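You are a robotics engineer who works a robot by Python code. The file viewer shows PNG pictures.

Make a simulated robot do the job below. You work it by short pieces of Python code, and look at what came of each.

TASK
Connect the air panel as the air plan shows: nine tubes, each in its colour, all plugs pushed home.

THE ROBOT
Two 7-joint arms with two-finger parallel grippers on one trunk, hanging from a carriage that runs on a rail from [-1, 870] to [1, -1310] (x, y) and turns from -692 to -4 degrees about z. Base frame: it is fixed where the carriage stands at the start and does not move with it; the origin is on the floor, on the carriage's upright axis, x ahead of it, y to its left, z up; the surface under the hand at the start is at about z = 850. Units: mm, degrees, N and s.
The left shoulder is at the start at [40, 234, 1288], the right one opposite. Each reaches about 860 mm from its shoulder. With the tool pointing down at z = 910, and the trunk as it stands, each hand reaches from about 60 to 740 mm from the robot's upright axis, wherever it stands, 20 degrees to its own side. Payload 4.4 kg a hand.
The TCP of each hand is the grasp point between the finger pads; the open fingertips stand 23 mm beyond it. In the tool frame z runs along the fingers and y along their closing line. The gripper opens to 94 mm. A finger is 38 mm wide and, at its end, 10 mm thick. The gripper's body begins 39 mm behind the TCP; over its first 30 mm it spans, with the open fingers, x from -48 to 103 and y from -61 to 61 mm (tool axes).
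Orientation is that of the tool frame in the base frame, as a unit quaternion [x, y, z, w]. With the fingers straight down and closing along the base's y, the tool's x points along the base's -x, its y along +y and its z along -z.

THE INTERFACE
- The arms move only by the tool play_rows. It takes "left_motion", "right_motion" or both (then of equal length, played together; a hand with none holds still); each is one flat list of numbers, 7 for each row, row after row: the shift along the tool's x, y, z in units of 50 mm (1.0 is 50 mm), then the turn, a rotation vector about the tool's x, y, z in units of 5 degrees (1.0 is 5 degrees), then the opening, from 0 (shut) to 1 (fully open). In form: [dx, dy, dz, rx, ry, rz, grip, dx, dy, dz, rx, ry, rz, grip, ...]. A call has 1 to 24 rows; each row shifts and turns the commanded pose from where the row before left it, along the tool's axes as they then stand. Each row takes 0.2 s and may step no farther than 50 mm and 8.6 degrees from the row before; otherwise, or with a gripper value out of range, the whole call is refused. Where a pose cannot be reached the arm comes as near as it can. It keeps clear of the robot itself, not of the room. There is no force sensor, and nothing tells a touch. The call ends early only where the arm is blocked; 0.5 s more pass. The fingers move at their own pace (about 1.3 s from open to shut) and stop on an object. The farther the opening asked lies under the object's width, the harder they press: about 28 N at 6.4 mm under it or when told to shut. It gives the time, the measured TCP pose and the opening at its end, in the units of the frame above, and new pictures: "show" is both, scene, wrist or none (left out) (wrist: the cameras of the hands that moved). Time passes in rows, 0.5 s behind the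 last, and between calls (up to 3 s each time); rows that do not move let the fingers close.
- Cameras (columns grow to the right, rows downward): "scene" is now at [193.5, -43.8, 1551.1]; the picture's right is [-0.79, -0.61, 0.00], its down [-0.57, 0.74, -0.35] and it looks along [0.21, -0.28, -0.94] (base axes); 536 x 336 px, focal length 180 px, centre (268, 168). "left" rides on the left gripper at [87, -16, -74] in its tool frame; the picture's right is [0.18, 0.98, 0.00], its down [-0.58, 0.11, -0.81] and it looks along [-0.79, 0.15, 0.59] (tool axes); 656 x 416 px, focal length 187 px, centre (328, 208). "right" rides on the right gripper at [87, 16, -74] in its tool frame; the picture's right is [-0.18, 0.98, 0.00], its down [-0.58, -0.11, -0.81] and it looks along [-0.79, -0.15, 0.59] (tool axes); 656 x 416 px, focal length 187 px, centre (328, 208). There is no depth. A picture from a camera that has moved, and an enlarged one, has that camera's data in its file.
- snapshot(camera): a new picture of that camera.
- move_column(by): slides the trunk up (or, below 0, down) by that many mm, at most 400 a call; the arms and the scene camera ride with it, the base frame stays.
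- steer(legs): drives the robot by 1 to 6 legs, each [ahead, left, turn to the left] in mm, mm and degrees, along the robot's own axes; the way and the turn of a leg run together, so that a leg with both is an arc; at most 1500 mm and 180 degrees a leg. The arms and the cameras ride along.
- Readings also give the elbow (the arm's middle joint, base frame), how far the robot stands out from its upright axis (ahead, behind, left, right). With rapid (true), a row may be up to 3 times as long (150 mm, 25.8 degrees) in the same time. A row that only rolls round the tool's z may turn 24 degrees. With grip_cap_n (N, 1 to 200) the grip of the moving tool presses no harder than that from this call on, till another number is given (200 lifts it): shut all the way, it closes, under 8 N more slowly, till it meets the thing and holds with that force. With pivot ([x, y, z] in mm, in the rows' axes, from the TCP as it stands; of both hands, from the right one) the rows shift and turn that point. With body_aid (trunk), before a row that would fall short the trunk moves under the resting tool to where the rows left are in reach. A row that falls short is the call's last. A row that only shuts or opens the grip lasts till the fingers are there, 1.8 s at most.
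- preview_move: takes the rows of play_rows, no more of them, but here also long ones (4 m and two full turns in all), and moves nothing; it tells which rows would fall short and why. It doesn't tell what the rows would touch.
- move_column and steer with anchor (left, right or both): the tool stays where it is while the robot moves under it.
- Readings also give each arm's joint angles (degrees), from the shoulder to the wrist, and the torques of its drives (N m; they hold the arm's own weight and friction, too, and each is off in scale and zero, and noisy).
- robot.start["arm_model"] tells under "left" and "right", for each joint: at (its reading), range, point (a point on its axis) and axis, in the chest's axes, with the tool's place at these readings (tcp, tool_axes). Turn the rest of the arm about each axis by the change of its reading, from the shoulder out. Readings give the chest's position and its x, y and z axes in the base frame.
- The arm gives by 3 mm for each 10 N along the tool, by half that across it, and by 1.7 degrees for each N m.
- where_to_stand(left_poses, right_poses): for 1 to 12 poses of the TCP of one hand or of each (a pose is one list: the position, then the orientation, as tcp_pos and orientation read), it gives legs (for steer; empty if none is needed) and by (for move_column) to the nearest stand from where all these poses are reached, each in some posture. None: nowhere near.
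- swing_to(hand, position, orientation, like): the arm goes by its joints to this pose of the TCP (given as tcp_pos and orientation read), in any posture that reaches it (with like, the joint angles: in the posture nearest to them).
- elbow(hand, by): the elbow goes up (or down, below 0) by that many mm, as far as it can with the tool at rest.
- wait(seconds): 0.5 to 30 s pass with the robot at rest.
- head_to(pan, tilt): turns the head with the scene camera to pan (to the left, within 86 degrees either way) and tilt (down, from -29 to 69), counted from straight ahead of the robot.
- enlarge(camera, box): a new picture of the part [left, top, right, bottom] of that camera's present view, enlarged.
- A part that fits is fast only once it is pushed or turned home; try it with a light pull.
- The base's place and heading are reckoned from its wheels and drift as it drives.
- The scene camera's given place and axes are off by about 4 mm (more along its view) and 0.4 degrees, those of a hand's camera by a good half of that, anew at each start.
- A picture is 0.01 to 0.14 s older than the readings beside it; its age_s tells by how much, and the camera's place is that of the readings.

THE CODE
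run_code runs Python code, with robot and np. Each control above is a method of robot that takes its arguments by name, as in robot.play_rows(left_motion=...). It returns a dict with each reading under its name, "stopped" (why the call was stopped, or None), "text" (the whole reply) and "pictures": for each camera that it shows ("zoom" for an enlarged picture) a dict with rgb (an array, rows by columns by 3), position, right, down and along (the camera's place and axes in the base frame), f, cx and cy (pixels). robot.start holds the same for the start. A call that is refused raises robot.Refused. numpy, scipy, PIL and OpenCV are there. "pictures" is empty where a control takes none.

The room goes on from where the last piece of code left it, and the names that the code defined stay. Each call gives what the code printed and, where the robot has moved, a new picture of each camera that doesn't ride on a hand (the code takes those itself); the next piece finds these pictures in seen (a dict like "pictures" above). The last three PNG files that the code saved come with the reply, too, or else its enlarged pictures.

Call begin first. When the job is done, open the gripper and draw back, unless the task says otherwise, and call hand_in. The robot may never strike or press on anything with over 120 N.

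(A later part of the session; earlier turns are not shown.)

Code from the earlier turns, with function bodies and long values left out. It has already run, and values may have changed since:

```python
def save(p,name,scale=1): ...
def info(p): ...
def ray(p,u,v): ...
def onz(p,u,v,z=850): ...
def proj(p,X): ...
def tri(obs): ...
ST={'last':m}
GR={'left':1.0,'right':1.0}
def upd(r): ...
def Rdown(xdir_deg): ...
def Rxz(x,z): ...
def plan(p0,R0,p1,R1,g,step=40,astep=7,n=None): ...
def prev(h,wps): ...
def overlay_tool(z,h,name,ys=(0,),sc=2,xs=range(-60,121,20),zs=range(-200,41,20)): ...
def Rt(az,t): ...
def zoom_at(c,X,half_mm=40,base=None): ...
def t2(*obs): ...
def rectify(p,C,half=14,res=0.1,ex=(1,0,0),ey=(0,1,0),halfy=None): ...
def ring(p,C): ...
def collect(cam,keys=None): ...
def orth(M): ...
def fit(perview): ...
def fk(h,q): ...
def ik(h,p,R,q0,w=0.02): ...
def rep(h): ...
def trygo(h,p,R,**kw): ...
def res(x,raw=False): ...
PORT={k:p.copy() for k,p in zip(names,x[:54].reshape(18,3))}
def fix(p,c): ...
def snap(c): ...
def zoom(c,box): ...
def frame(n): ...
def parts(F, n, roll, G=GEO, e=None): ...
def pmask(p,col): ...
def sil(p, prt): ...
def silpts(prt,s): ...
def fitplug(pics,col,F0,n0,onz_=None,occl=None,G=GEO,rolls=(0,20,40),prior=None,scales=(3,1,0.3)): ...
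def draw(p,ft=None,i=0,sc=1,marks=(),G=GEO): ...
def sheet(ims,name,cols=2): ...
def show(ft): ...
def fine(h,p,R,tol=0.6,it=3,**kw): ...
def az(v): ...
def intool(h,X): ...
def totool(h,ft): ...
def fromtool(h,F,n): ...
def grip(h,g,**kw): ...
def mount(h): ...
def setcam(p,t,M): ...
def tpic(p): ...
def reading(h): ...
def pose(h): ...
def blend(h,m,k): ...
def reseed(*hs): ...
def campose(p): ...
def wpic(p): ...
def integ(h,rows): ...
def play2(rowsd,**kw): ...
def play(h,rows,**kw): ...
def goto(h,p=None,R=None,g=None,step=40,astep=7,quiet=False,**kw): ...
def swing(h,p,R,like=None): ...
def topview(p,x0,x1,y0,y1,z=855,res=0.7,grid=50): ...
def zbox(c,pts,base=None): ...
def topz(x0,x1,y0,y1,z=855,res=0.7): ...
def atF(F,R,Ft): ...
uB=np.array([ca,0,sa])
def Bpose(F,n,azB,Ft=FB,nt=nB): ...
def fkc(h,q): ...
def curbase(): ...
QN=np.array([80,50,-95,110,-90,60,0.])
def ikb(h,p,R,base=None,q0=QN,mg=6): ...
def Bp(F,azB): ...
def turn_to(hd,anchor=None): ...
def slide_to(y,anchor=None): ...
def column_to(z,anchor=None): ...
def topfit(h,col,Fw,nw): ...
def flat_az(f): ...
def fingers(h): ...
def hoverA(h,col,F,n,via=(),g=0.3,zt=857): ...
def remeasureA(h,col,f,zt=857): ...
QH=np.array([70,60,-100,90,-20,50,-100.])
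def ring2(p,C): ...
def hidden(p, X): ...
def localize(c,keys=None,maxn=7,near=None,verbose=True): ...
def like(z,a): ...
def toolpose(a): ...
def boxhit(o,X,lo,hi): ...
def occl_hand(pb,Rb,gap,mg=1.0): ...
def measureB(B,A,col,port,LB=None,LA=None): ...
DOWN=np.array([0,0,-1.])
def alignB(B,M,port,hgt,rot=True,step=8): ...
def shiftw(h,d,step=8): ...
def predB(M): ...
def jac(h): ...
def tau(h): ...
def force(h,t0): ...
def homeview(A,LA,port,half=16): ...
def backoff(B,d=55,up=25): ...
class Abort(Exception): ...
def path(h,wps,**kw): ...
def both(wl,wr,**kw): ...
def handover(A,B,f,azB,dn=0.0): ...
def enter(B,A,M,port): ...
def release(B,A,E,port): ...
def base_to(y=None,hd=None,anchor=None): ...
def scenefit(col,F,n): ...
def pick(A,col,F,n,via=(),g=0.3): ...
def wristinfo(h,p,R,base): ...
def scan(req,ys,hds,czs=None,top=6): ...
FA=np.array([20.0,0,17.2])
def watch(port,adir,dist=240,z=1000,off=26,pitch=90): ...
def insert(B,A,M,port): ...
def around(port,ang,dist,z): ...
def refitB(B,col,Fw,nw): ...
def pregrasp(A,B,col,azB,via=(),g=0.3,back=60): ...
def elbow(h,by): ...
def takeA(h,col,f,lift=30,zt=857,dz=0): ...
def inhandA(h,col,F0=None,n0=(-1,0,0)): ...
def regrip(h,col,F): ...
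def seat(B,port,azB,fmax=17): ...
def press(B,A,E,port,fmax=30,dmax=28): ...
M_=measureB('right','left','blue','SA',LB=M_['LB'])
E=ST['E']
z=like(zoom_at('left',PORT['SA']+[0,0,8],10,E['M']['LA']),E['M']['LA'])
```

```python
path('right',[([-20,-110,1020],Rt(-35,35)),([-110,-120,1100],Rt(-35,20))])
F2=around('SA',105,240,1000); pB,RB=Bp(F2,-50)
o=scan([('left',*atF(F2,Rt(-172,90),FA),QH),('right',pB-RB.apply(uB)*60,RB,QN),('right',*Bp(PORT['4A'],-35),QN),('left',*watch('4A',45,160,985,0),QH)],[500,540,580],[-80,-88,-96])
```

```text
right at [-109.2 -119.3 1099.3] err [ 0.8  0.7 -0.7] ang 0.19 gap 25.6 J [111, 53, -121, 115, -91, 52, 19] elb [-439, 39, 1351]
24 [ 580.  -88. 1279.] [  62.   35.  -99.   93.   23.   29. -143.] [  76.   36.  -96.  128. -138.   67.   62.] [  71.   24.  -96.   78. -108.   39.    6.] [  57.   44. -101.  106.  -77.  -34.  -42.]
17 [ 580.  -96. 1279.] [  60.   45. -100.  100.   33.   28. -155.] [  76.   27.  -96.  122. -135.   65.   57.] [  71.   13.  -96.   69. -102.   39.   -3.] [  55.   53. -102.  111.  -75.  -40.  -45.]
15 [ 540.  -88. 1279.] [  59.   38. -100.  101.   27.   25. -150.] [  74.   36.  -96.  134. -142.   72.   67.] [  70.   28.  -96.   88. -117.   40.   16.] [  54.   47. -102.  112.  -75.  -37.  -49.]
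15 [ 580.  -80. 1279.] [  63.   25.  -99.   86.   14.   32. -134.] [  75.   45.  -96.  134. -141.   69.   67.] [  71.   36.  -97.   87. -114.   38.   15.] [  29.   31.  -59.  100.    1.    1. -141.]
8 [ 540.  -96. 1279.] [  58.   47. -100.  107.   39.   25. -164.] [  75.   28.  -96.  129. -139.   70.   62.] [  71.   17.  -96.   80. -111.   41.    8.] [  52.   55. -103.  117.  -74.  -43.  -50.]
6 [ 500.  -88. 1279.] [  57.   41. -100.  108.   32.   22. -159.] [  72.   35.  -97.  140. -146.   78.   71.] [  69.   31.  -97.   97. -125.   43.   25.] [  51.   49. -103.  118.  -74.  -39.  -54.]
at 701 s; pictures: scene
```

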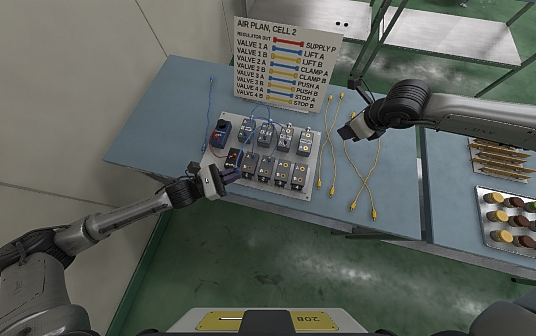

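```python
path('left',[atF(around('SA',70,240,1030),Rt(-160,90),FA)],step=20)
elbow('left',50)
base_to(565,-87,'both')
path('left',[atF(F2,Rt(-172,90),FA)],step=25)
fH=pregrasp('left','right','blue',-50,via=[([-110,50,1100],Rt(-45,30))])
```

```text
left at [ 167.2   91.6 1010. ] err [-1.1 -0.4  0. ] ang 0.22 gap 4.9 J [49, 54, -90, 118, 10, 21, -140] elb [560, 340, 1118]
left [167.2, 92.0, 1009.5] [-0.122, 0.697, -0.122, -0.696] J [65.8, 52.8, -110.3, 118.9, 38.1, 26.1, -164.7] elb [563.6, 301.0, 1163.4] gap 4.9 stop None
slide [ 563.7  -76.  1276. ] None [167.5, 91.2, 1009.3] [-110.7, -118.9, 1099.9]
turn [ 563.8  -87.  1275.6] None [166.4, 90.7, 1008.6] [-110.4, -118.8, 1099.6]
left at [ 25.9  95.1 980.5] err [0.9 0.3 0.5] ang 0.37 gap 4.9 J [64, 35, -104, 96, 31, 28, -151] elb [443, 256, 1132]
inhand A {'F': array([19.85,  0.3 , 18.23]), 'n': array([-1.   , -0.007, -0.006]), 'roll': 31.7, 'rms': 0.192, 'N': [100]}
right at [ -32.7  141.2 1034.4] err [ 0.9 -0.2 -0.3] ang 0.15 gap 28.0 J [92, 33, -114, 131, -140, 59, 78] elb [-400, 173, 1274]
refit {'F': array([   8.87,   92.61, 1000.17]), 'n': array([ 0.013, -0.004, -1.   ]), 'roll': 28.4, 'rms': 0.172, 'N': [70]} shift [1.3 0.2 0. ]
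at 715 s; pictures: scene, o.png
```

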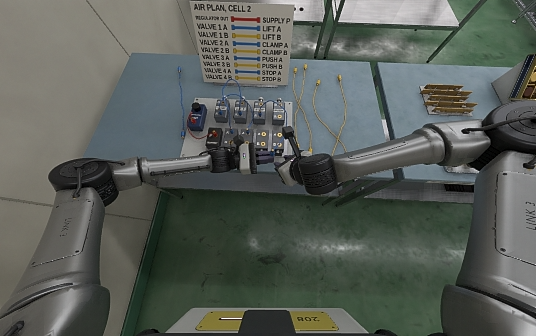

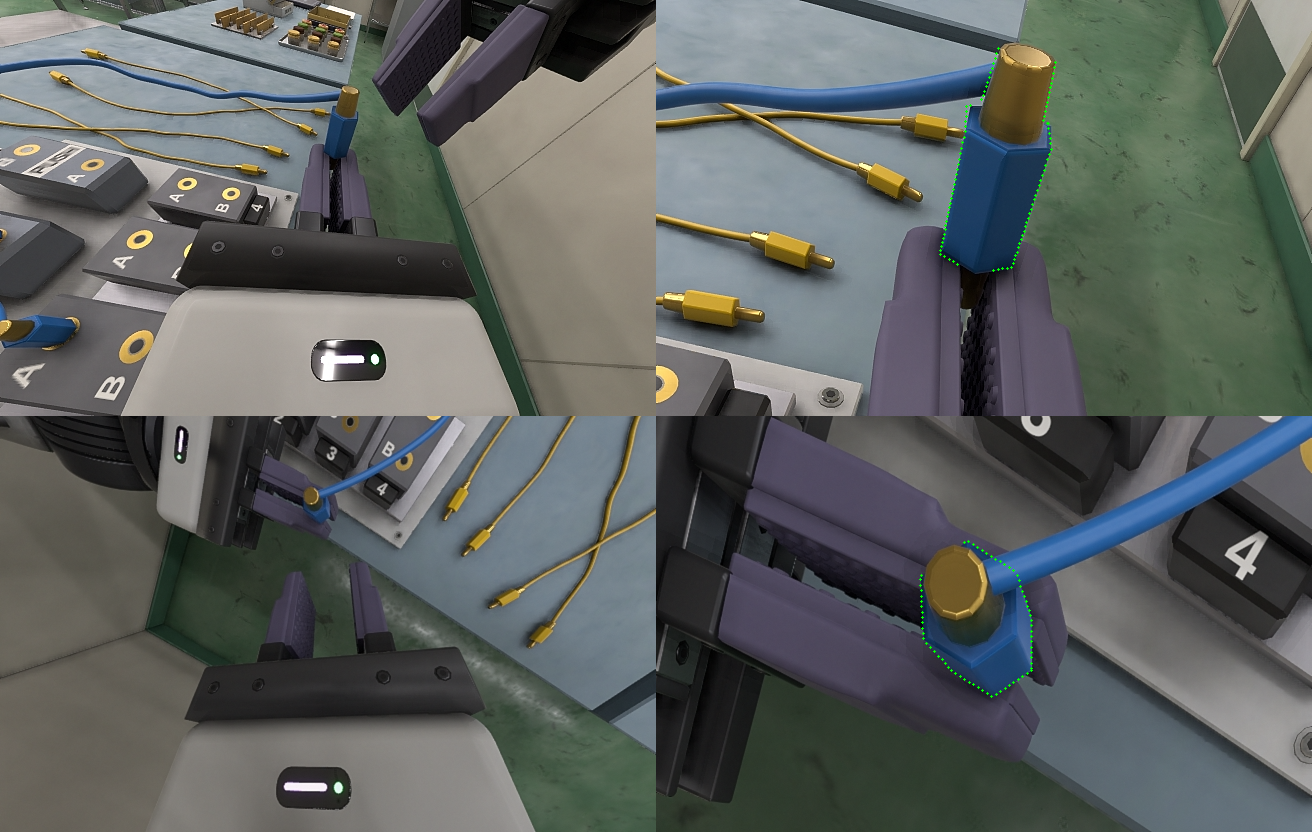

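```python
F2=around('SA',116,262,1000); pB,RB=Bp(F2,-58)
path('right',[(pB-RB.apply(uB)*70,RB)],step=20)
path('left',[atF(F2,Rt(-174,90),FA)],step=15)
fH=pregrasp('left','right','blue',-58)
```

```text
right at [ -82.8  155.8 1033. ] err [ 1.  -2.7 -0.2] ang 0.04 gap 28.0 J [91, 41, -115, 138, -144, 64, 84] elb [-443, 199, 1271]
left at [-27.1  98.2 980. ] err [0.6 0.3 0. ] ang 0.42 gap 4.9 J [63, 28, -102, 94, 30, 26, -150] elb [400, 241, 1115]
inhand A {'F': array([19.74,  0.31, 18.45]), 'n': array([-1.   , -0.007,  0.011]), 'roll': -28.3, 'rms': 0.18, 'N': [100]}
right at [ -79.9  149.1 1035.5] err [-0.9 -1.5  0.5] ang 0.19 gap 28.0 J [92, 39, -115, 136, -143, 65, 83] elb [-435, 195, 1274]
refit {'F': array([-44.09,  97.3 , 999.82]), 'n': array([ 0.013,  0.003, -1.   ]), 'roll': 29.9, 'rms': 0.259, 'N': [70]} shift [ 1.5  1.  -0. ]
at 718 s; pictures: scene, o.png
```

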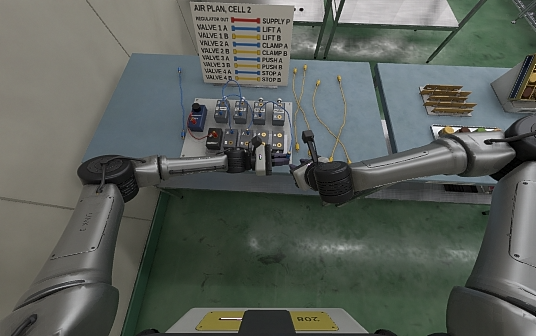

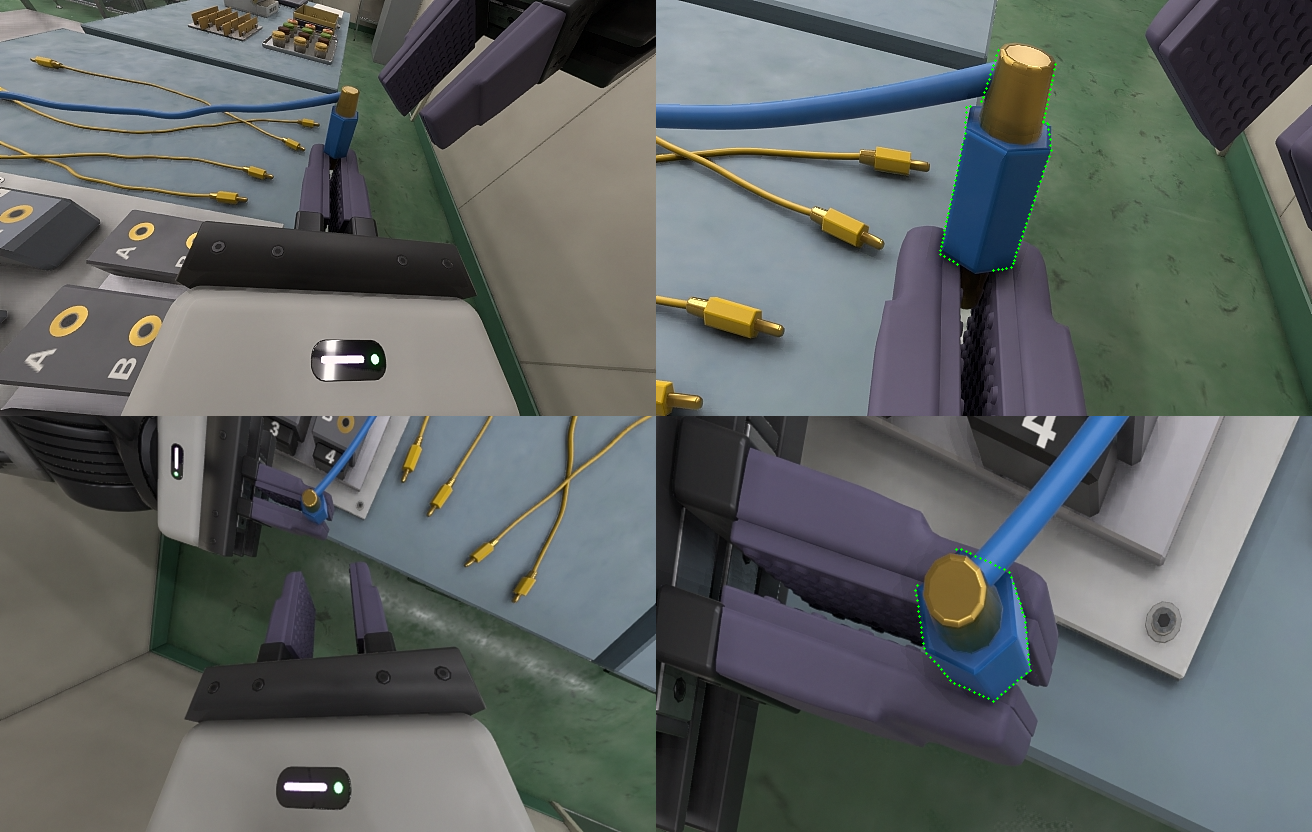

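```python
im=handover('left','right',fH,-58,dn=0.8)
path('left',[atF([130,110,1000],Rt(-160,90),FA)],step=25)
path('right',[Bp([-30,10,990],-48),Bp(PORT['4A']+[0,0,36],-38)],step=15)
path('left',[watch('4A',38,160,985,-10)],step=25); grip('left',0.7)
M_=measureB('right','left','blue','4A')
sheet([draw(snap('left')),draw(snap('right')),draw(M_['za'],M_['f'],marks=[PORT['4A']]),draw(zoom_at('scene',[60,-90,930],150))],'o.png')
```

```text
right at [ -47.1   98.9 1031.3] err [-0.7 -1.4 -0.9] ang 0.27 gap 28.0 J [91, 34, -112, 125, -138, 59, 79] elb [-403, 179, 1272]
right gap 13.4 None
left gap 27.8 None
left at [ 22.9 104.1 975.6] err [ 0.4  1.1 -0.5] ang 0.04 gap 27.8 J [65, 34, -105, 96, 29, 30, -149] elb [439, 257, 1129]
left at [145.6 116.1 981.2] err [-0.6  0.2  1.2] ang 0.37 gap 27.8 J [53, 53, -92, 106, 27, 26, -152] elb [527, 351, 1126]
right at [-19.9 -44.4 962.7] err [ 0.9  0.4 -2.5] ang 0.3 gap 13.4 J [91, 23, -122, 88, -106, 25, 29] elb [-333, 152, 1269]
left at [123.2  59.8 965.5] err [-0.1  0.2  0.5] ang 0.34 gap 27.8 J [45, 45, -79, 97, 25, 20, -151] elb [491, 341, 1077]
left gap 65.8 None
localize right ['3A', '3B', 'PA', '2B', '1B'] corr [-0.25  0.82 -0.27 -0.05 -0.01  0.06] res 0.03
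localize left ['4A', '4B', '3B', 'PA', 'PB'] corr [ 2.28  1.21 -1.57 -0.06  0.06  0.07] res 0.06999999999999999
plug {'F': array([-17.47, -46.23, 930.65]), 'n': array([-0.029,  0.024, -0.999]), 'roll': -1.3, 'rms': 0.251, 'N': [49]}
 in tool [-15.4   0.   29. ] alpha 36.9  tip-port [ 0.1   1.08 21.67] F-port [ 0.48  0.77 34.66]
at 730 s; pictures: scene, o.png
```

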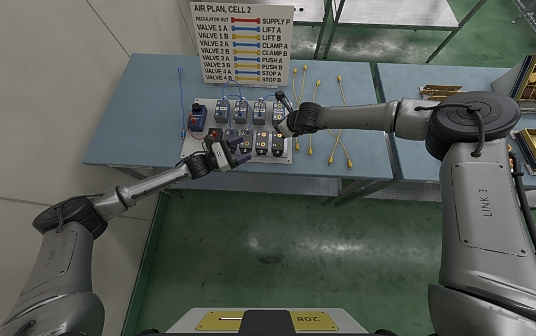

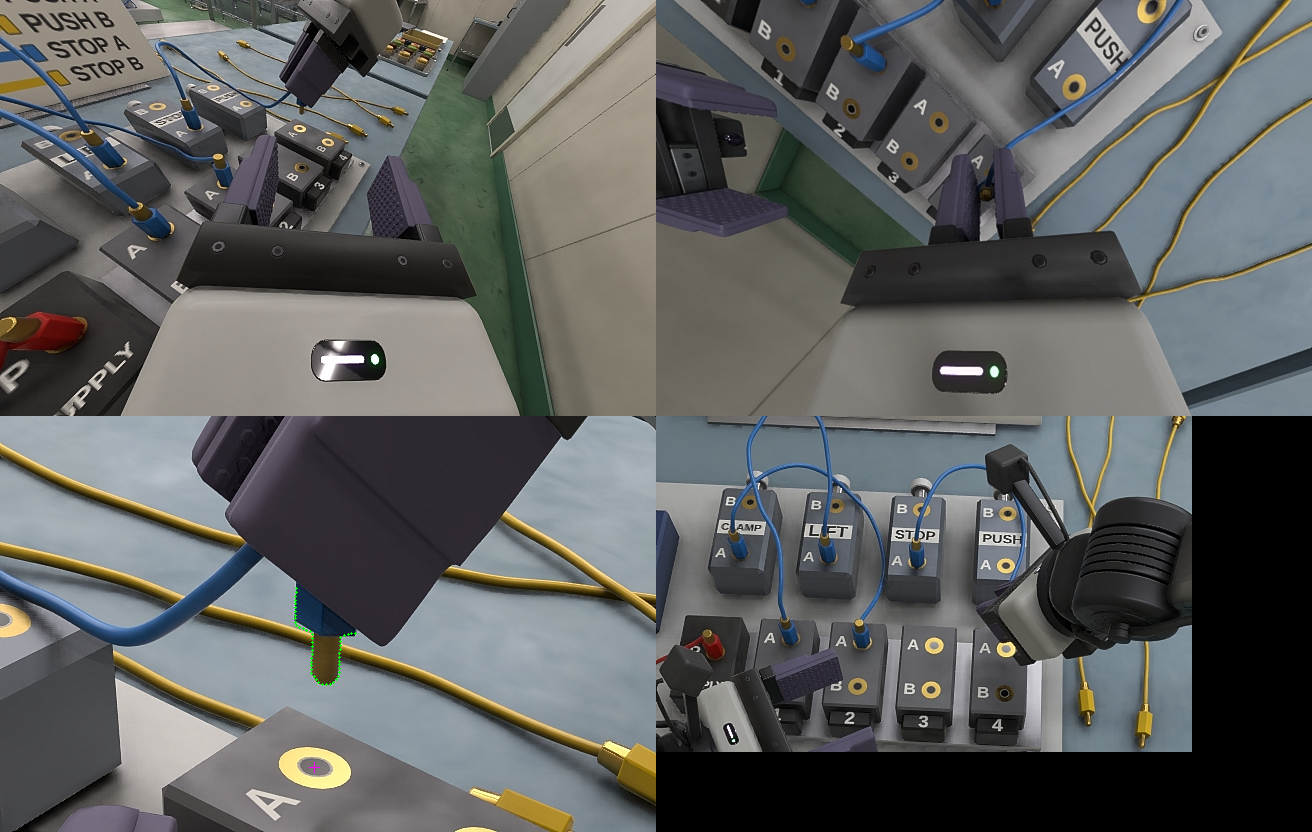

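```python
def press(B,A,E,port,fmax=30,dmax=28):
    t0=E['t0']; tot=0; log=[]; cnt=0
    for d in [5,3,3]+[2]*9:
        shiftw(B,[0,0,-d],step=2); tot+=d; F=force(B,t0); dz=reading(B)[0][2]-E['z0']; log.append((tot,round(dz,1),round(F[2],1)))
        if dz<-12.9: cnt+=1
        if F[2]>fmax or tot>=dmax or (cnt>=3 and F[2]>20): break
    print('press',[(a,float(b),float(c)) for a,b,c in log]); deep=dz<-12.7
    E['ims'].append(homeview(A,E['M']['LA'],port))
    zb=reading(B)[0][2]; log=[]; up=0
    for d in [round(F[2]*0.36),1.5,1.5,1,1,1,1]:
        shiftw(B,[0,0,d],step=2); up+=d; F=force(B,t0); log.append((float(round(reading(B)[0][2]-zb,1)),float(round(F[2],1))))
        if F[2]<-3: break
    print('pull',log); held=F[2]<-3 and log[-1][0]<2 and deep
    shiftw(B,[0,0,-up],step=2); F=force(B,t0); print('last press',round(reading(B)[0][2]-zb,1),F.round(1))
    E['ims'].append(homeview(A,E['M']['LA'],port))
    shiftw(B,[0,0,(F[2]-2)*0.37],step=2); print('relaxed',force(B,t0).round(1))
    reseed(B); sheet(E['ims'][-4:],'o.png'); return held
insert('right','left',M_,'4A')
imA=draw(snap('left'))
path('right',[([-110,20,1060],Rt(-35,30)),([-180,40,1190],Rt(-35,10))])
path('left',[([220,130,1020],Rt(-150,85)),([420,130,1060],Rt(-130,50)),([480,120,1080],Rt(-100,10))])
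sheet([imA,draw(zoom_at('scene',[120,-130,950],170))],'o2.png')
```

```text
localize right ['3A', '3B', 'PA', '2B', '1B'] corr [-0.22  1.2  -0.1   0.02 -0.12  0.03] res 0.05
tip-port [0.56 0.87 4.45] n [ 0.005  0.001 -1.   ]
after 8 mm: dz -6.9 F [-1.1  3.6  4.4]
press [(5, -10.2, 6.9), (8, -10.7, 11.4), (11, -16.2, 8.6), (13, -16.2, 15.0), (15, -16.2, 17.8), (17, -16.2, 22.0)]
pull [(0.0, 3.1), (0.0, 0.0), (0.0, -8.3)]
last press 0.0 [-1.5  6.  18.2]
relaxed [-0.4  1.8  3.9]
right gap 25.4 None
right at [-66.  -11.8 948.6] err [-0.3  0.6 -4.9] ang 0.49 gap 25.4 J [87, 32, -120, 96, -122, 25, 38] elb [-389, 172, 1249]
right at [-178.5   39.8 1190.7] err [ 1.5 -0.2  0.7] ang 0.23 gap 25.4 J [122, 43, -123, 108, -70, 64, 3] elb [-458, 248, 1426]
left at [ 480.   120.6 1079.2] err [ 0.   0.6 -0.8] ang 0.48 gap 65.8 J [110, 77, -121, 108, -91, 68, 17] elb [597, 448, 1304]
at 751 s; pictures: scene, o.png, o2.png
```

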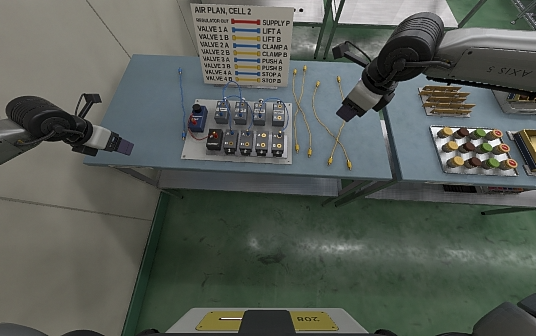

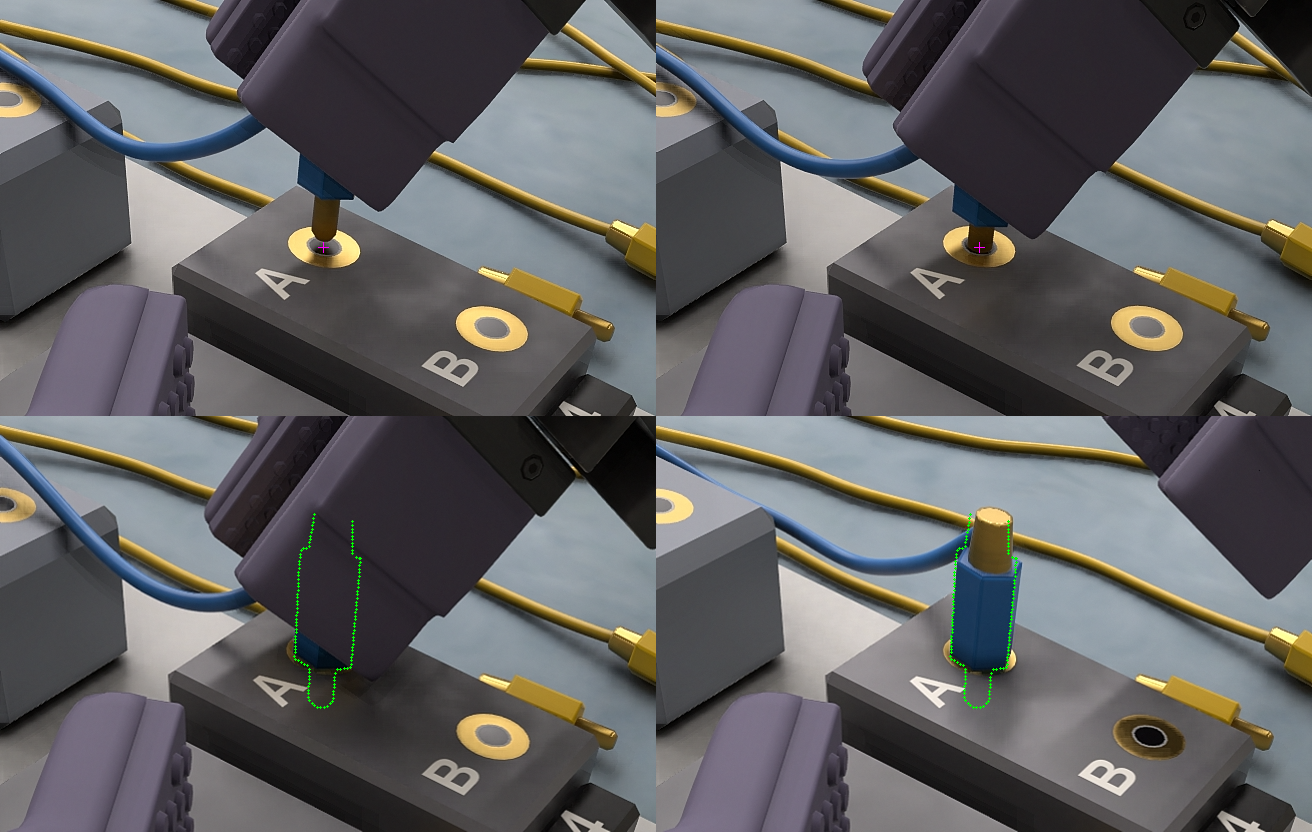

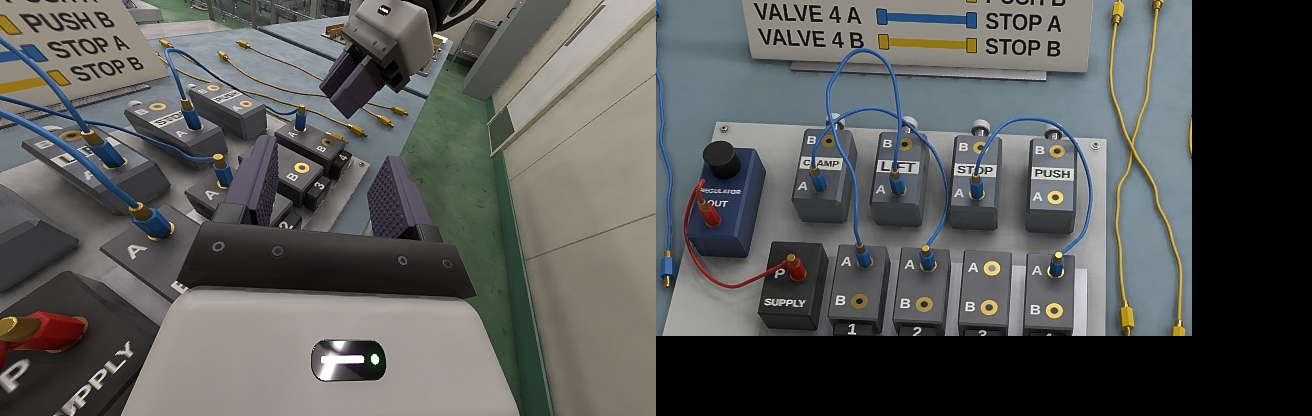

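```python
base_to(330,None); base_to(None,-70); base_to(230,None)
topz(330,700,-520,20).save('o.png'); rep('left'); rep('right')
```

```text
slide [ 329.3  -87.  1281.8] None [481.3, -113.2, 1079.6] [-179.0, -195.3, 1189.9]
turn [ 329.1  -70.  1281.8] None [588.4, 44.9, 1078.9] [-17.6, -223.7, 1190.8]
slide [ 228.9  -70.  1281.6] None [590.2, -54.6, 1078.9] [-17.3, -323.9, 1190.8]
left [590.2, -54.6, 1078.9] [0.747, -0.659, 0.065, 0.059] J [110.9, 77.3, -121.5, 108.1, -92.0, 68.4, 17.5] elb [607.8, 296.8, 1303.6] gap 65.8 stop None
right [-17.3, -323.9, 1190.8] [0.984, -0.157, 0.085, 0.012] J [123.2, 43.1, -123.5, 108.3, -70.3, 64.6, 3.6] elb [-341.8, -206.4, 1425.1] gap 25.4 stop None
at 756 s; pictures: scene, o.png
```

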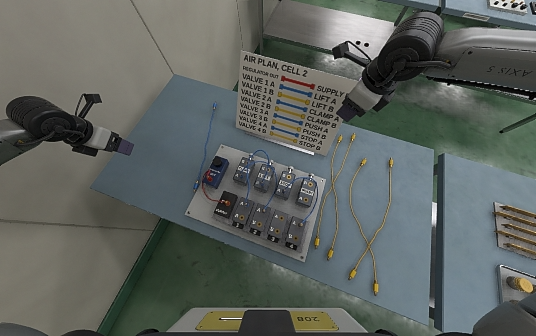

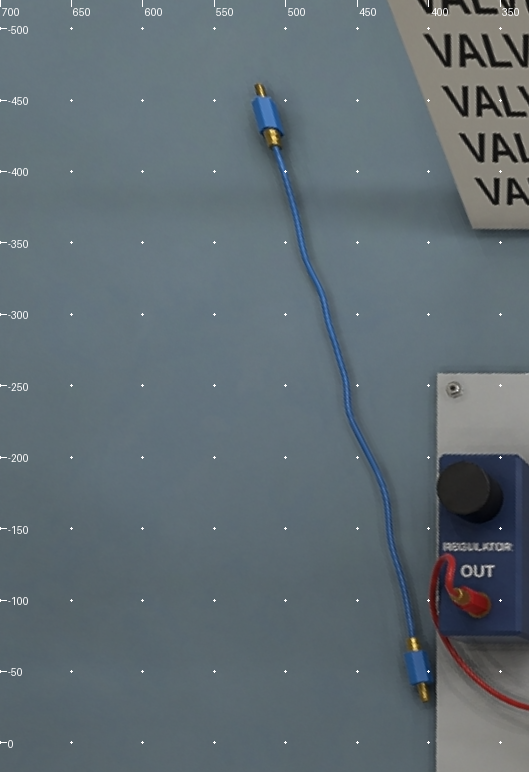

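```python
R=Rdown(-65); T=np.array([443,-203,873.8]); GR['left']=0.25
path('left',[(T+[60,20,150],R),(T+[0,0,70],R),(T+[0,0,15],R)],step=30)
im1=draw(snap('left'))
path('left',[(T,R)],step=8); r=grip('left',0.0)
if not 2<r['left_finger_gap']<5: raise Abort('no tube')
path('left',[(T+[10,0,20],R),(T+[140,20,25],Rdown(-80)),(T+[140,50,6],Rdown(-85))],step=12)
grip('left',0.3); path('left',[(T+[140,60,150],Rdown(-85)),([640,90,1080],Rt(-90,0))])
sheet([im1,topz(330,700,-460,100)],'o.png')
```

```text
left at [ 441.9 -201.4  890.2] err [-1.1  1.6  1.4] ang 0.15 gap 23.7 J [85, 37, -122, 83, -89, 54, 51] elb [535, 53, 1235]
left at [ 443.3 -203.1  872.7] err [ 0.3 -0.1 -1.1] ang 0.15 gap 23.7 J [83, 36, -122, 81, -89, 53, 50] elb [529, 46, 1227]
left gap 3.1 None
left at [ 582.2 -152.7  880.8] err [-0.8  0.3  1. ] ang 0.16 gap 3.1 J [81, 48, -119, 73, -84, 54, 9] elb [573, 116, 1229]
left gap 28.5 None
left at [ 638.5   90.5 1080.2] err [-1.5  0.5  0.2] ang 0.11 gap 28.5 J [108, 97, -112, 111, -93, 86, -4] elb [583, 409, 1262]
at 769 s; pictures: scene, o.png
```

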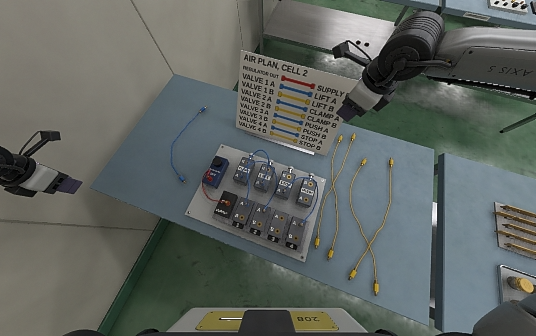

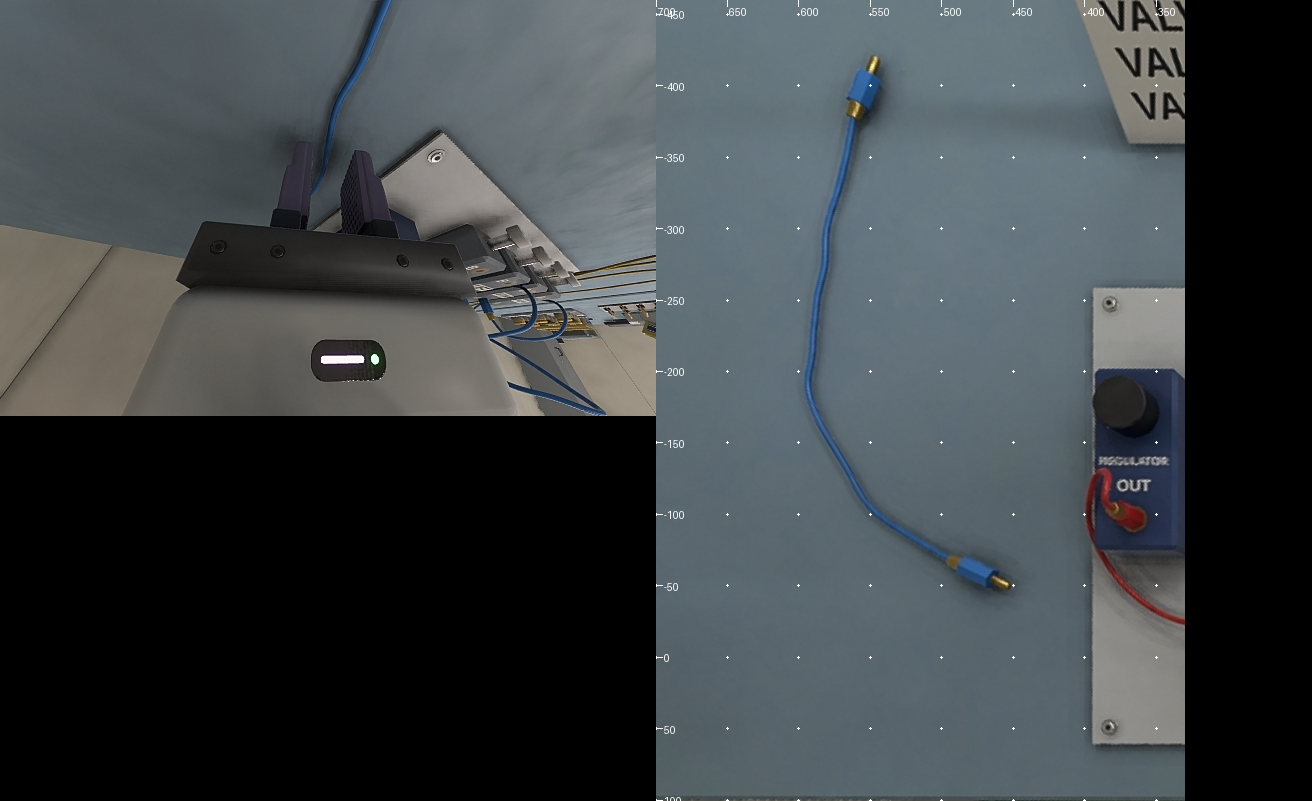

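```python
f,z=scenefit('blue',[463,-55],[-0.9,0.42])
base_to(330,None); base_to(None,-58)
fA=pick('left','blue',f['F'],f['n'],via=[([520,0,1040],Rt(-50,0))],g=0.25)
```

```text
scene {'F': array([464.02, -53.79, 856.99]), 'n': array([-0.887,  0.461,  0.004]), 'roll': 32.2, 'rms': 0.212, 'N': [118]}
slide [ 330.6  -70.  1280.2] None [639.3, 191.5, 1079.9] [-18.1, -222.4, 1189.3]
turn [ 330.6  -57.9 1280.2] None [654.3, 328.1, 1080.0] [99.4, -213.4, 1189.8]
left at [446.1 -44.5 895.7] err [ 0.  -0.  -0.2] ang 0.19 gap 23.4 J [81, 30, -114, 83, -95, 60, 87] elb [536, 225, 1220]
hover {'F': array([464.48, -53.89, 856.93]), 'n': array([-0.867,  0.498, -0.001]), 'roll': 35.0, 'rms': 0.189, 'N': [130]} shift [ 0.5 -0.1 -0.1]
left at [446.2 -43.8 882.9] err [-0.8  0.   0. ] ang 0.32 gap 23.4 J [79, 29, -114, 82, -95, 59, 84] elb [529, 223, 1210]
remeasure {'F': array([463.98, -53.41, 856.93]), 'n': array([-0.868,  0.496, -0.002]), 'roll': 34.9, 'rms': 0.194, 'N': [122]} shift [-0.5  0.5 -0. ]
left at [446.4 -44.7 874.1] err [-0.  -1.3  0.2] ang 0.14 gap 23.4 J [78, 29, -114, 81, -95, 59, 83] elb [533, 221, 1206]
z error 0.3
left gap 4.9 None
left at [453.3 -47.4 903.6] err [-0.1 -0.  -0.3] ang 0.18 gap 4.9 J [83, 30, -115, 83, -93, 60, 83] elb [537, 224, 1223]
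inhand A {'F': array([19.75,  0.42, 17.44]), 'n': array([-1.   , -0.002, -0.003]), 'roll': 25.6, 'rms': 0.193, 'N': [99]}
at 787 s; pictures: scene, o.png
```

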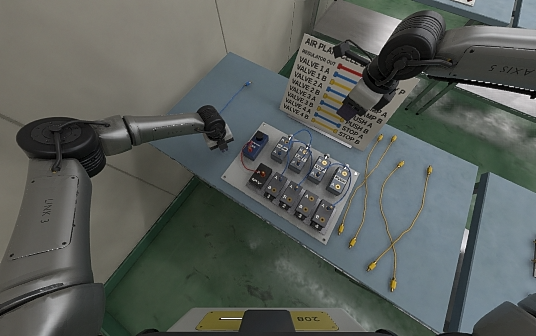

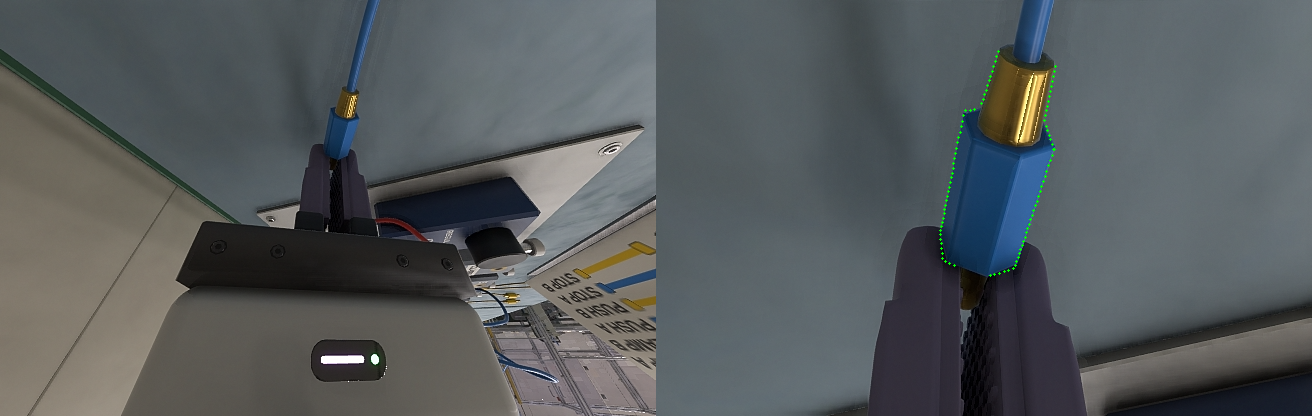

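```python
path('left',[atF([560,-10,950],Rt(-75,5),FA),atF([600,50,970],Rt(-100,30),FA),atF([540,60,990],Rt(-130,60),FA),atF([455,65,990],Rt(-165,90),FA)],step=20,astep=6)
base_to(None,-52,'left')
fH=pregrasp('left','right','blue',-35,via=[([250,-30,1170],Rt(-35,25)),([320,70,1100],Rt(-35,35))])
```

```text
left at [471.4  68.9 969.6] err [-0.2 -0.6 -0.4] ang 0.36 gap 4.9 J [49, 50, -78, 72, -15, 83, -115] elb [555, 395, 1119]
turn [ 330.6  -52.  1280.8] None [471.1, 68.4, 969.7] [155.1, -201.4, 1189.5]
inhand A {'F': array([19.47,  0.32, 17.97]), 'n': array([-1.  , -0.  ,  0.03]), 'roll': 28.6, 'rms': 0.195, 'N': [96]}
right at [ 401.3  101.4 1025.1] err [-1.7  0.4 -0.9] ang 0.17 gap 28.6 J [100, -13, -118, 98, -121, 65, 108] elb [146, -56, 1327]
refit {'F': array([454.35,  63.51, 989.67]), 'n': array([ 0.01 , -0.001, -1.   ]), 'roll': 64.3, 'rms': 0.18, 'N': [67]} shift [ 0.3 -0.6 -0. ]
at 799 s; pictures: scene, o.png
```

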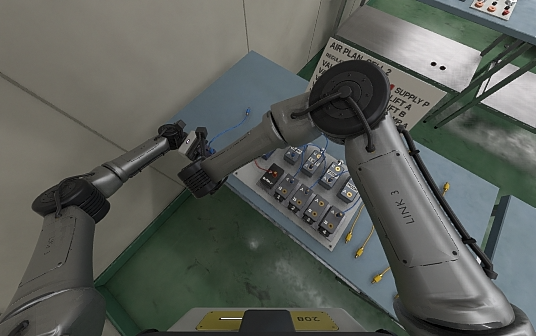

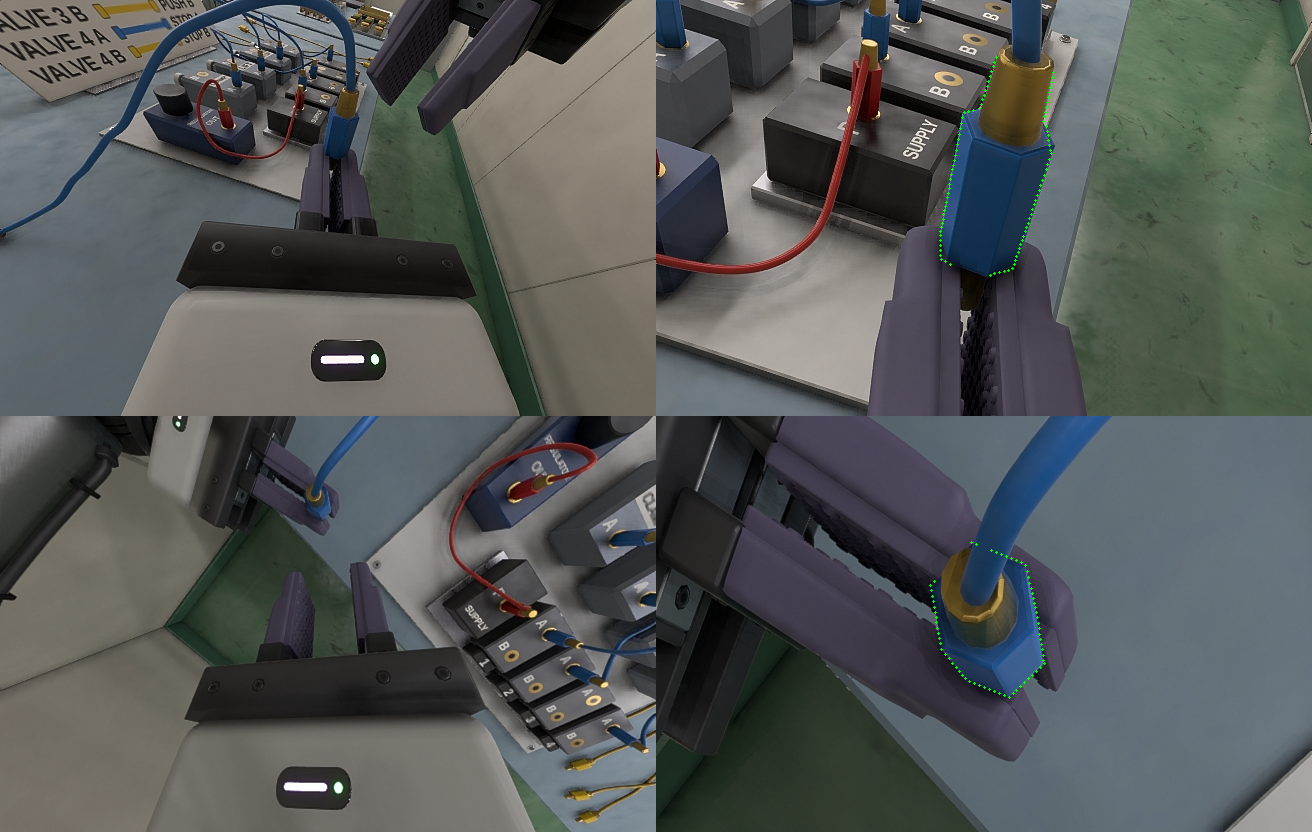

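```python
im=handover('left','right',fH,-35,dn=0.8)
im2=draw(zoom_at('left',fH['F']+[0,0,10],30))
path('left',[([610,75,1010],Rt(-165,60)),([620,60,1040],Rt(180,30))],step=25)
path('right',[Bp([385,45,970],-35)],step=10)
elbow('left',80); elbow('right',-70)
base_to(190,-52,'right')
sheet([im2,topz(380,700,-330,20)],'o.png')
```

```text
right at [ 451.2   63.2 1023.6] err [ 0.1 -2.4  1.5] ang 0.2 gap 28.6 J [97, -13, -118, 87, -121, 60, 100] elb [147, -60, 1313]
right gap 13.8 None
left gap 27.9 None
left at [520.9  82.1 963.6] err [ 1.1  0.7 -2.5] ang 0.21 gap 27.9 J [55, 41, -79, 56, -17, 96, -115] elb [540, 382, 1113]
left at [ 619.3   61.  1041.2] err [-0.7  1.   1.2] ang 0.31 gap 27.9 J [84, 43, -96, 63, -61, 88, -111] elb [575, 353, 1244]
right at [ 382.2   47.  1003.3] err [ 0.2 -0.1  0.1] ang 0.2 gap 13.8 J [98, -5, -121, 102, -128, 62, 108] elb [115, -98, 1314]
left [618.1, 60.8, 1040.3] [0.001, 0.966, -0.001, -0.257] J [102.7, 36.3, -136.1, 63.6, -32.5, 76.0, -122.9] elb [563.2, 324.4, 1321.4] gap 27.9 stop None
right [382.1, 46.4, 1004.4] [0.91, -0.286, 0.287, 0.092] J [89.5, -0.5, -111.6, 102.6, -132.7, 71.5, 100.1] elb [96.0, -119.7, 1254.0] gap 13.8 stop None
slide [ 190.7  -52.  1267.8] None [620.2, -79.6, 1039.8] [382.6, 45.6, 1004.3]
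at 816 s; pictures: scene, o.png
```

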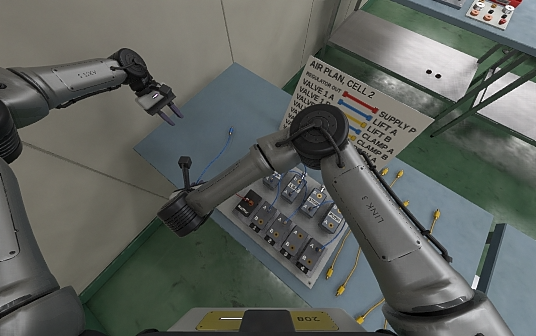

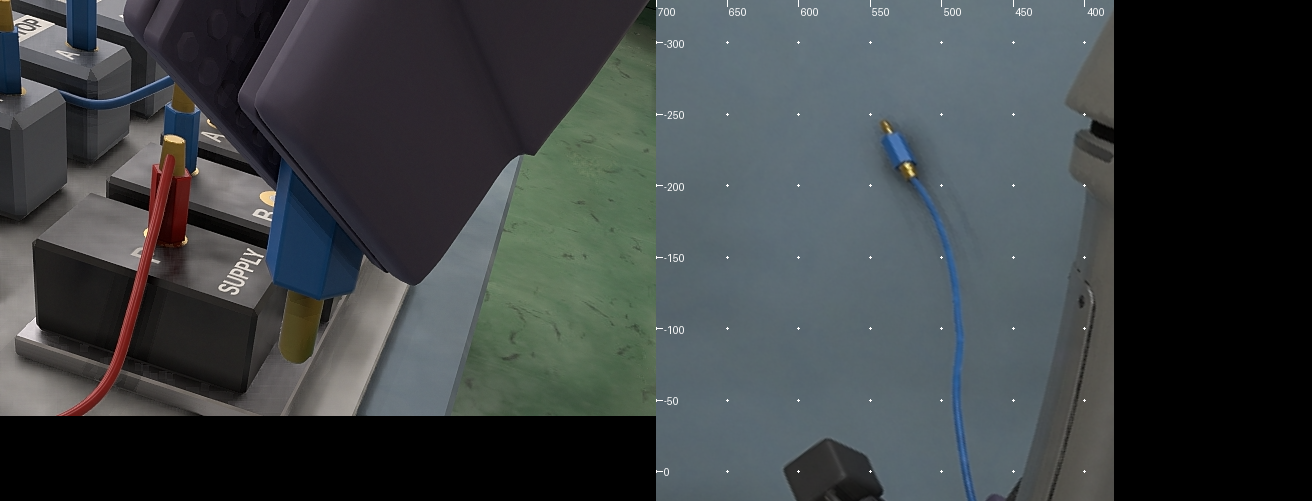

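```python
f,z=scenefit('blue',[535,-234],[0.46,-0.88])
fA=pick('left','blue',f['F'],f['n'],via=[([590,-200,1020],Rt(140,5))],g=0.25)
if fA['F'][2]>19: raise Abort('shallow')
both([atF([530,-150,980],Rt(150,20),FA),atF([550,-30,1050],Rt(-165,60),FA)],[Bp([360,30,1030],-35),Bp([320,10,1050],-35)])
base_to(330,None,'both'); base_to(None,-66,'both'); base_to(420,-76,'both')
both([atF([400,70,1070],Rt(-160,85),FA),atF([270,90,1070],Rt(-160,90),FA)],[Bp([170,20,1070],-35),Bp([30,-10,1060],-35)])
base_to(480,-84,'both')
```

```text
scene {'F': array([ 533.65, -232.54,  856.99]), 'n': array([ 0.454, -0.891, -0.004]), 'roll': 35.3, 'rms': 0.248, 'N': [114]}
left at [ 541.5 -250.1  896.2] err [-1.3  0.4  0.3] ang 0.25 gap 23.6 J [80, 9, -120, 39, -69, 62, -163] elb [460, 37, 1197]
hover {'F': array([ 535.04, -233.61,  856.94]), 'n': array([ 0.451, -0.893, -0.002]), 'roll': -14.7, 'rms': 0.195, 'N': [126]} shift [ 1.4 -1.1 -0.1]
left at [ 544.1 -251.   883.4] err [-0.   0.6  0.5] ang 0.26 gap 23.6 J [78, 7, -120, 34, -69, 62, -166] elb [452, 31, 1186]
remeasure {'F': array([ 534.04, -233.96,  856.94]), 'n': array([ 0.452, -0.892, -0.003]), 'roll': 45.2, 'rms': 0.208, 'N': [123]} shift [-1.  -0.3 -0. ]
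left at [ 542.9 -251.3  873.8] err [-0.3  0.7 -0.1] ang 0.39 gap 23.6 J [80, 3, -138, 31, -49, 57, -170] elb [434, 13, 1188]
z error 0.4
left gap 4.9 None
left at [ 538.6 -244.2  904.1] err [-1.   0.6  0.2] ang 0.23 gap 4.9 J [86, 7, -137, 44, -53, 56, -164] elb [461, 24, 1230]
inhand A {'F': array([19.36,  0.36, 17.27]), 'n': array([-0.999, -0.005,  0.031]), 'roll': 42.0, 'rms': 0.185, 'N': [98]}
left at [ 572.9  -24.8 1042.1] err [-1.1 -1.2  0.8] gap 4.9 J [84, 53, -108, 73, -25, 81, -111] elb [582, 288, 1251]
right at [ 316.5   12.6 1083.2] err [-0.5  0.5 -0. ] gap 13.8 J [92, -6, -103, 119, -127, 90, 113] elb [126, -227, 1290]
slide [ 330.6  -52.1 1286.2] None [573.8, -23.7, 1041.2] [317.4, 11.8, 1083.0]
turn [ 330.   -66.1 1288.9] None [572.5, -25.3, 1040.6] [316.3, 11.6, 1083.9]
slide [ 419.3  -66.2 1287.1] None [572.9, -25.7, 1041.7] [317.4, 12.3, 1083.2]
turn [ 420.2  -76.  1287.5] None [573.6, -25.7, 1041.7] [317.1, 10.9, 1082.5]
left at [ 285.9   95.5 1051.6] err [-0.3 -0.4  1.6] gap 4.9 J [53, 70, -88, 117, 5, 37, -129] elb [599, 398, 1191]
right at [  28.4   -6.8 1094.3] err [1.4 1.1 1.1] gap 13.8 J [96, 40, -109, 134, -129, 57, 66] elb [-360, -22, 1311]
slide [ 479.2  -76.  1280.1] None [286.1, 95.0, 1051.3] [28.7, -8.0, 1094.3]
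turn [ 478.5  -84.  1284.3] None [284.9, 93.9, 1051.4] [29.1, -8.4, 1094.3]
at 847 s; pictures: scene, o.png
```

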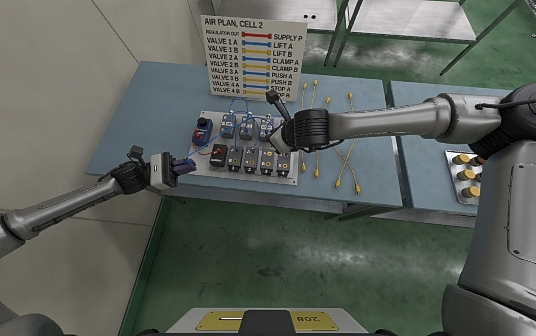

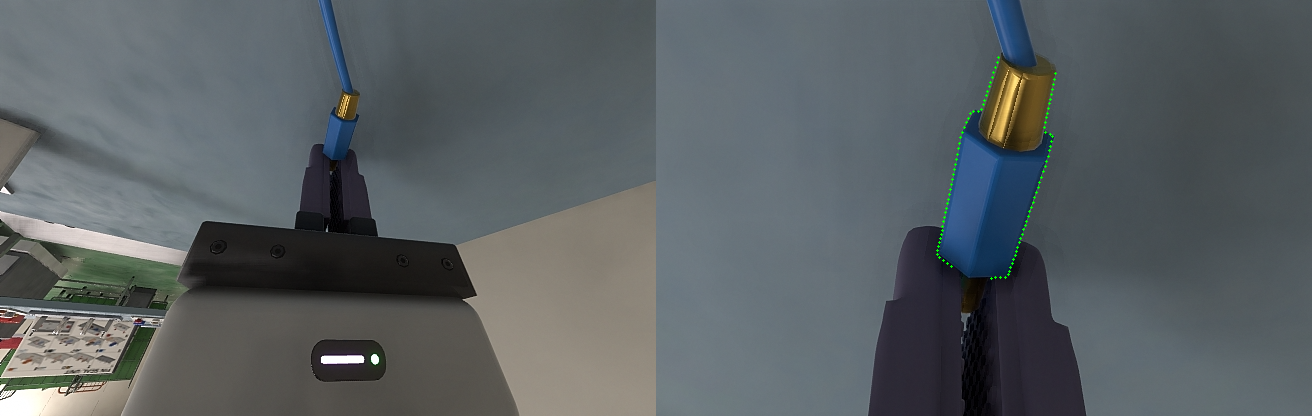

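```python
W=watch('PA',55,240,1025,off=-26)
both([atF([190,80,1060],Rt(-155,90),FA),W],[Bp([-15,-100,1020],-35),Bp(PORT['PA']+[0,0,36],-35)])
M_=measureB('right','left','blue','PA')
sheet([draw(snap('left')),draw(snap('right')),draw(M_['za'],M_['f'],marks=[PORT['PA']]),draw(zoom_at('scene',[80,-70,930],150))],'o.png')
```

```text
left at [ 139.5   66.3 1004.1] err [ 1.9  0.6 -0.9] gap 4.9 J [33, 52, -71, 115, 19, 11, -151] elb [527, 344, 1085]
right at [ -18.8 -137.2  965.9] err [-0.7 -0.   0.6] gap 13.8 J [85, 28, -114, 87, -106, 29, 21] elb [-348, 61, 1247]
localize right ['PB', 'SB', '3A', '3B', '2B'] corr [-0.72  0.56 -0.87 -0.01 -0.02  0.03] res 0.03
localize left ['PA', 'SB', '3A', 'LB', '2B'] corr [ 2.57  1.44 -2.   -0.11  0.16  0.07] res 0.06999999999999999
plug {'F': array([ -16.25, -138.31,  929.79]), 'n': array([ 0.045, -0.029, -0.999]), 'roll': 40.5, 'rms': 0.424, 'N': [47]}
 in tool [-17.   -0.   30.6] alpha 32.0  tip-port [-0.55  0.55 20.76] F-port [-1.14  0.93 33.75]
at 850 s; pictures: scene, o.png
```

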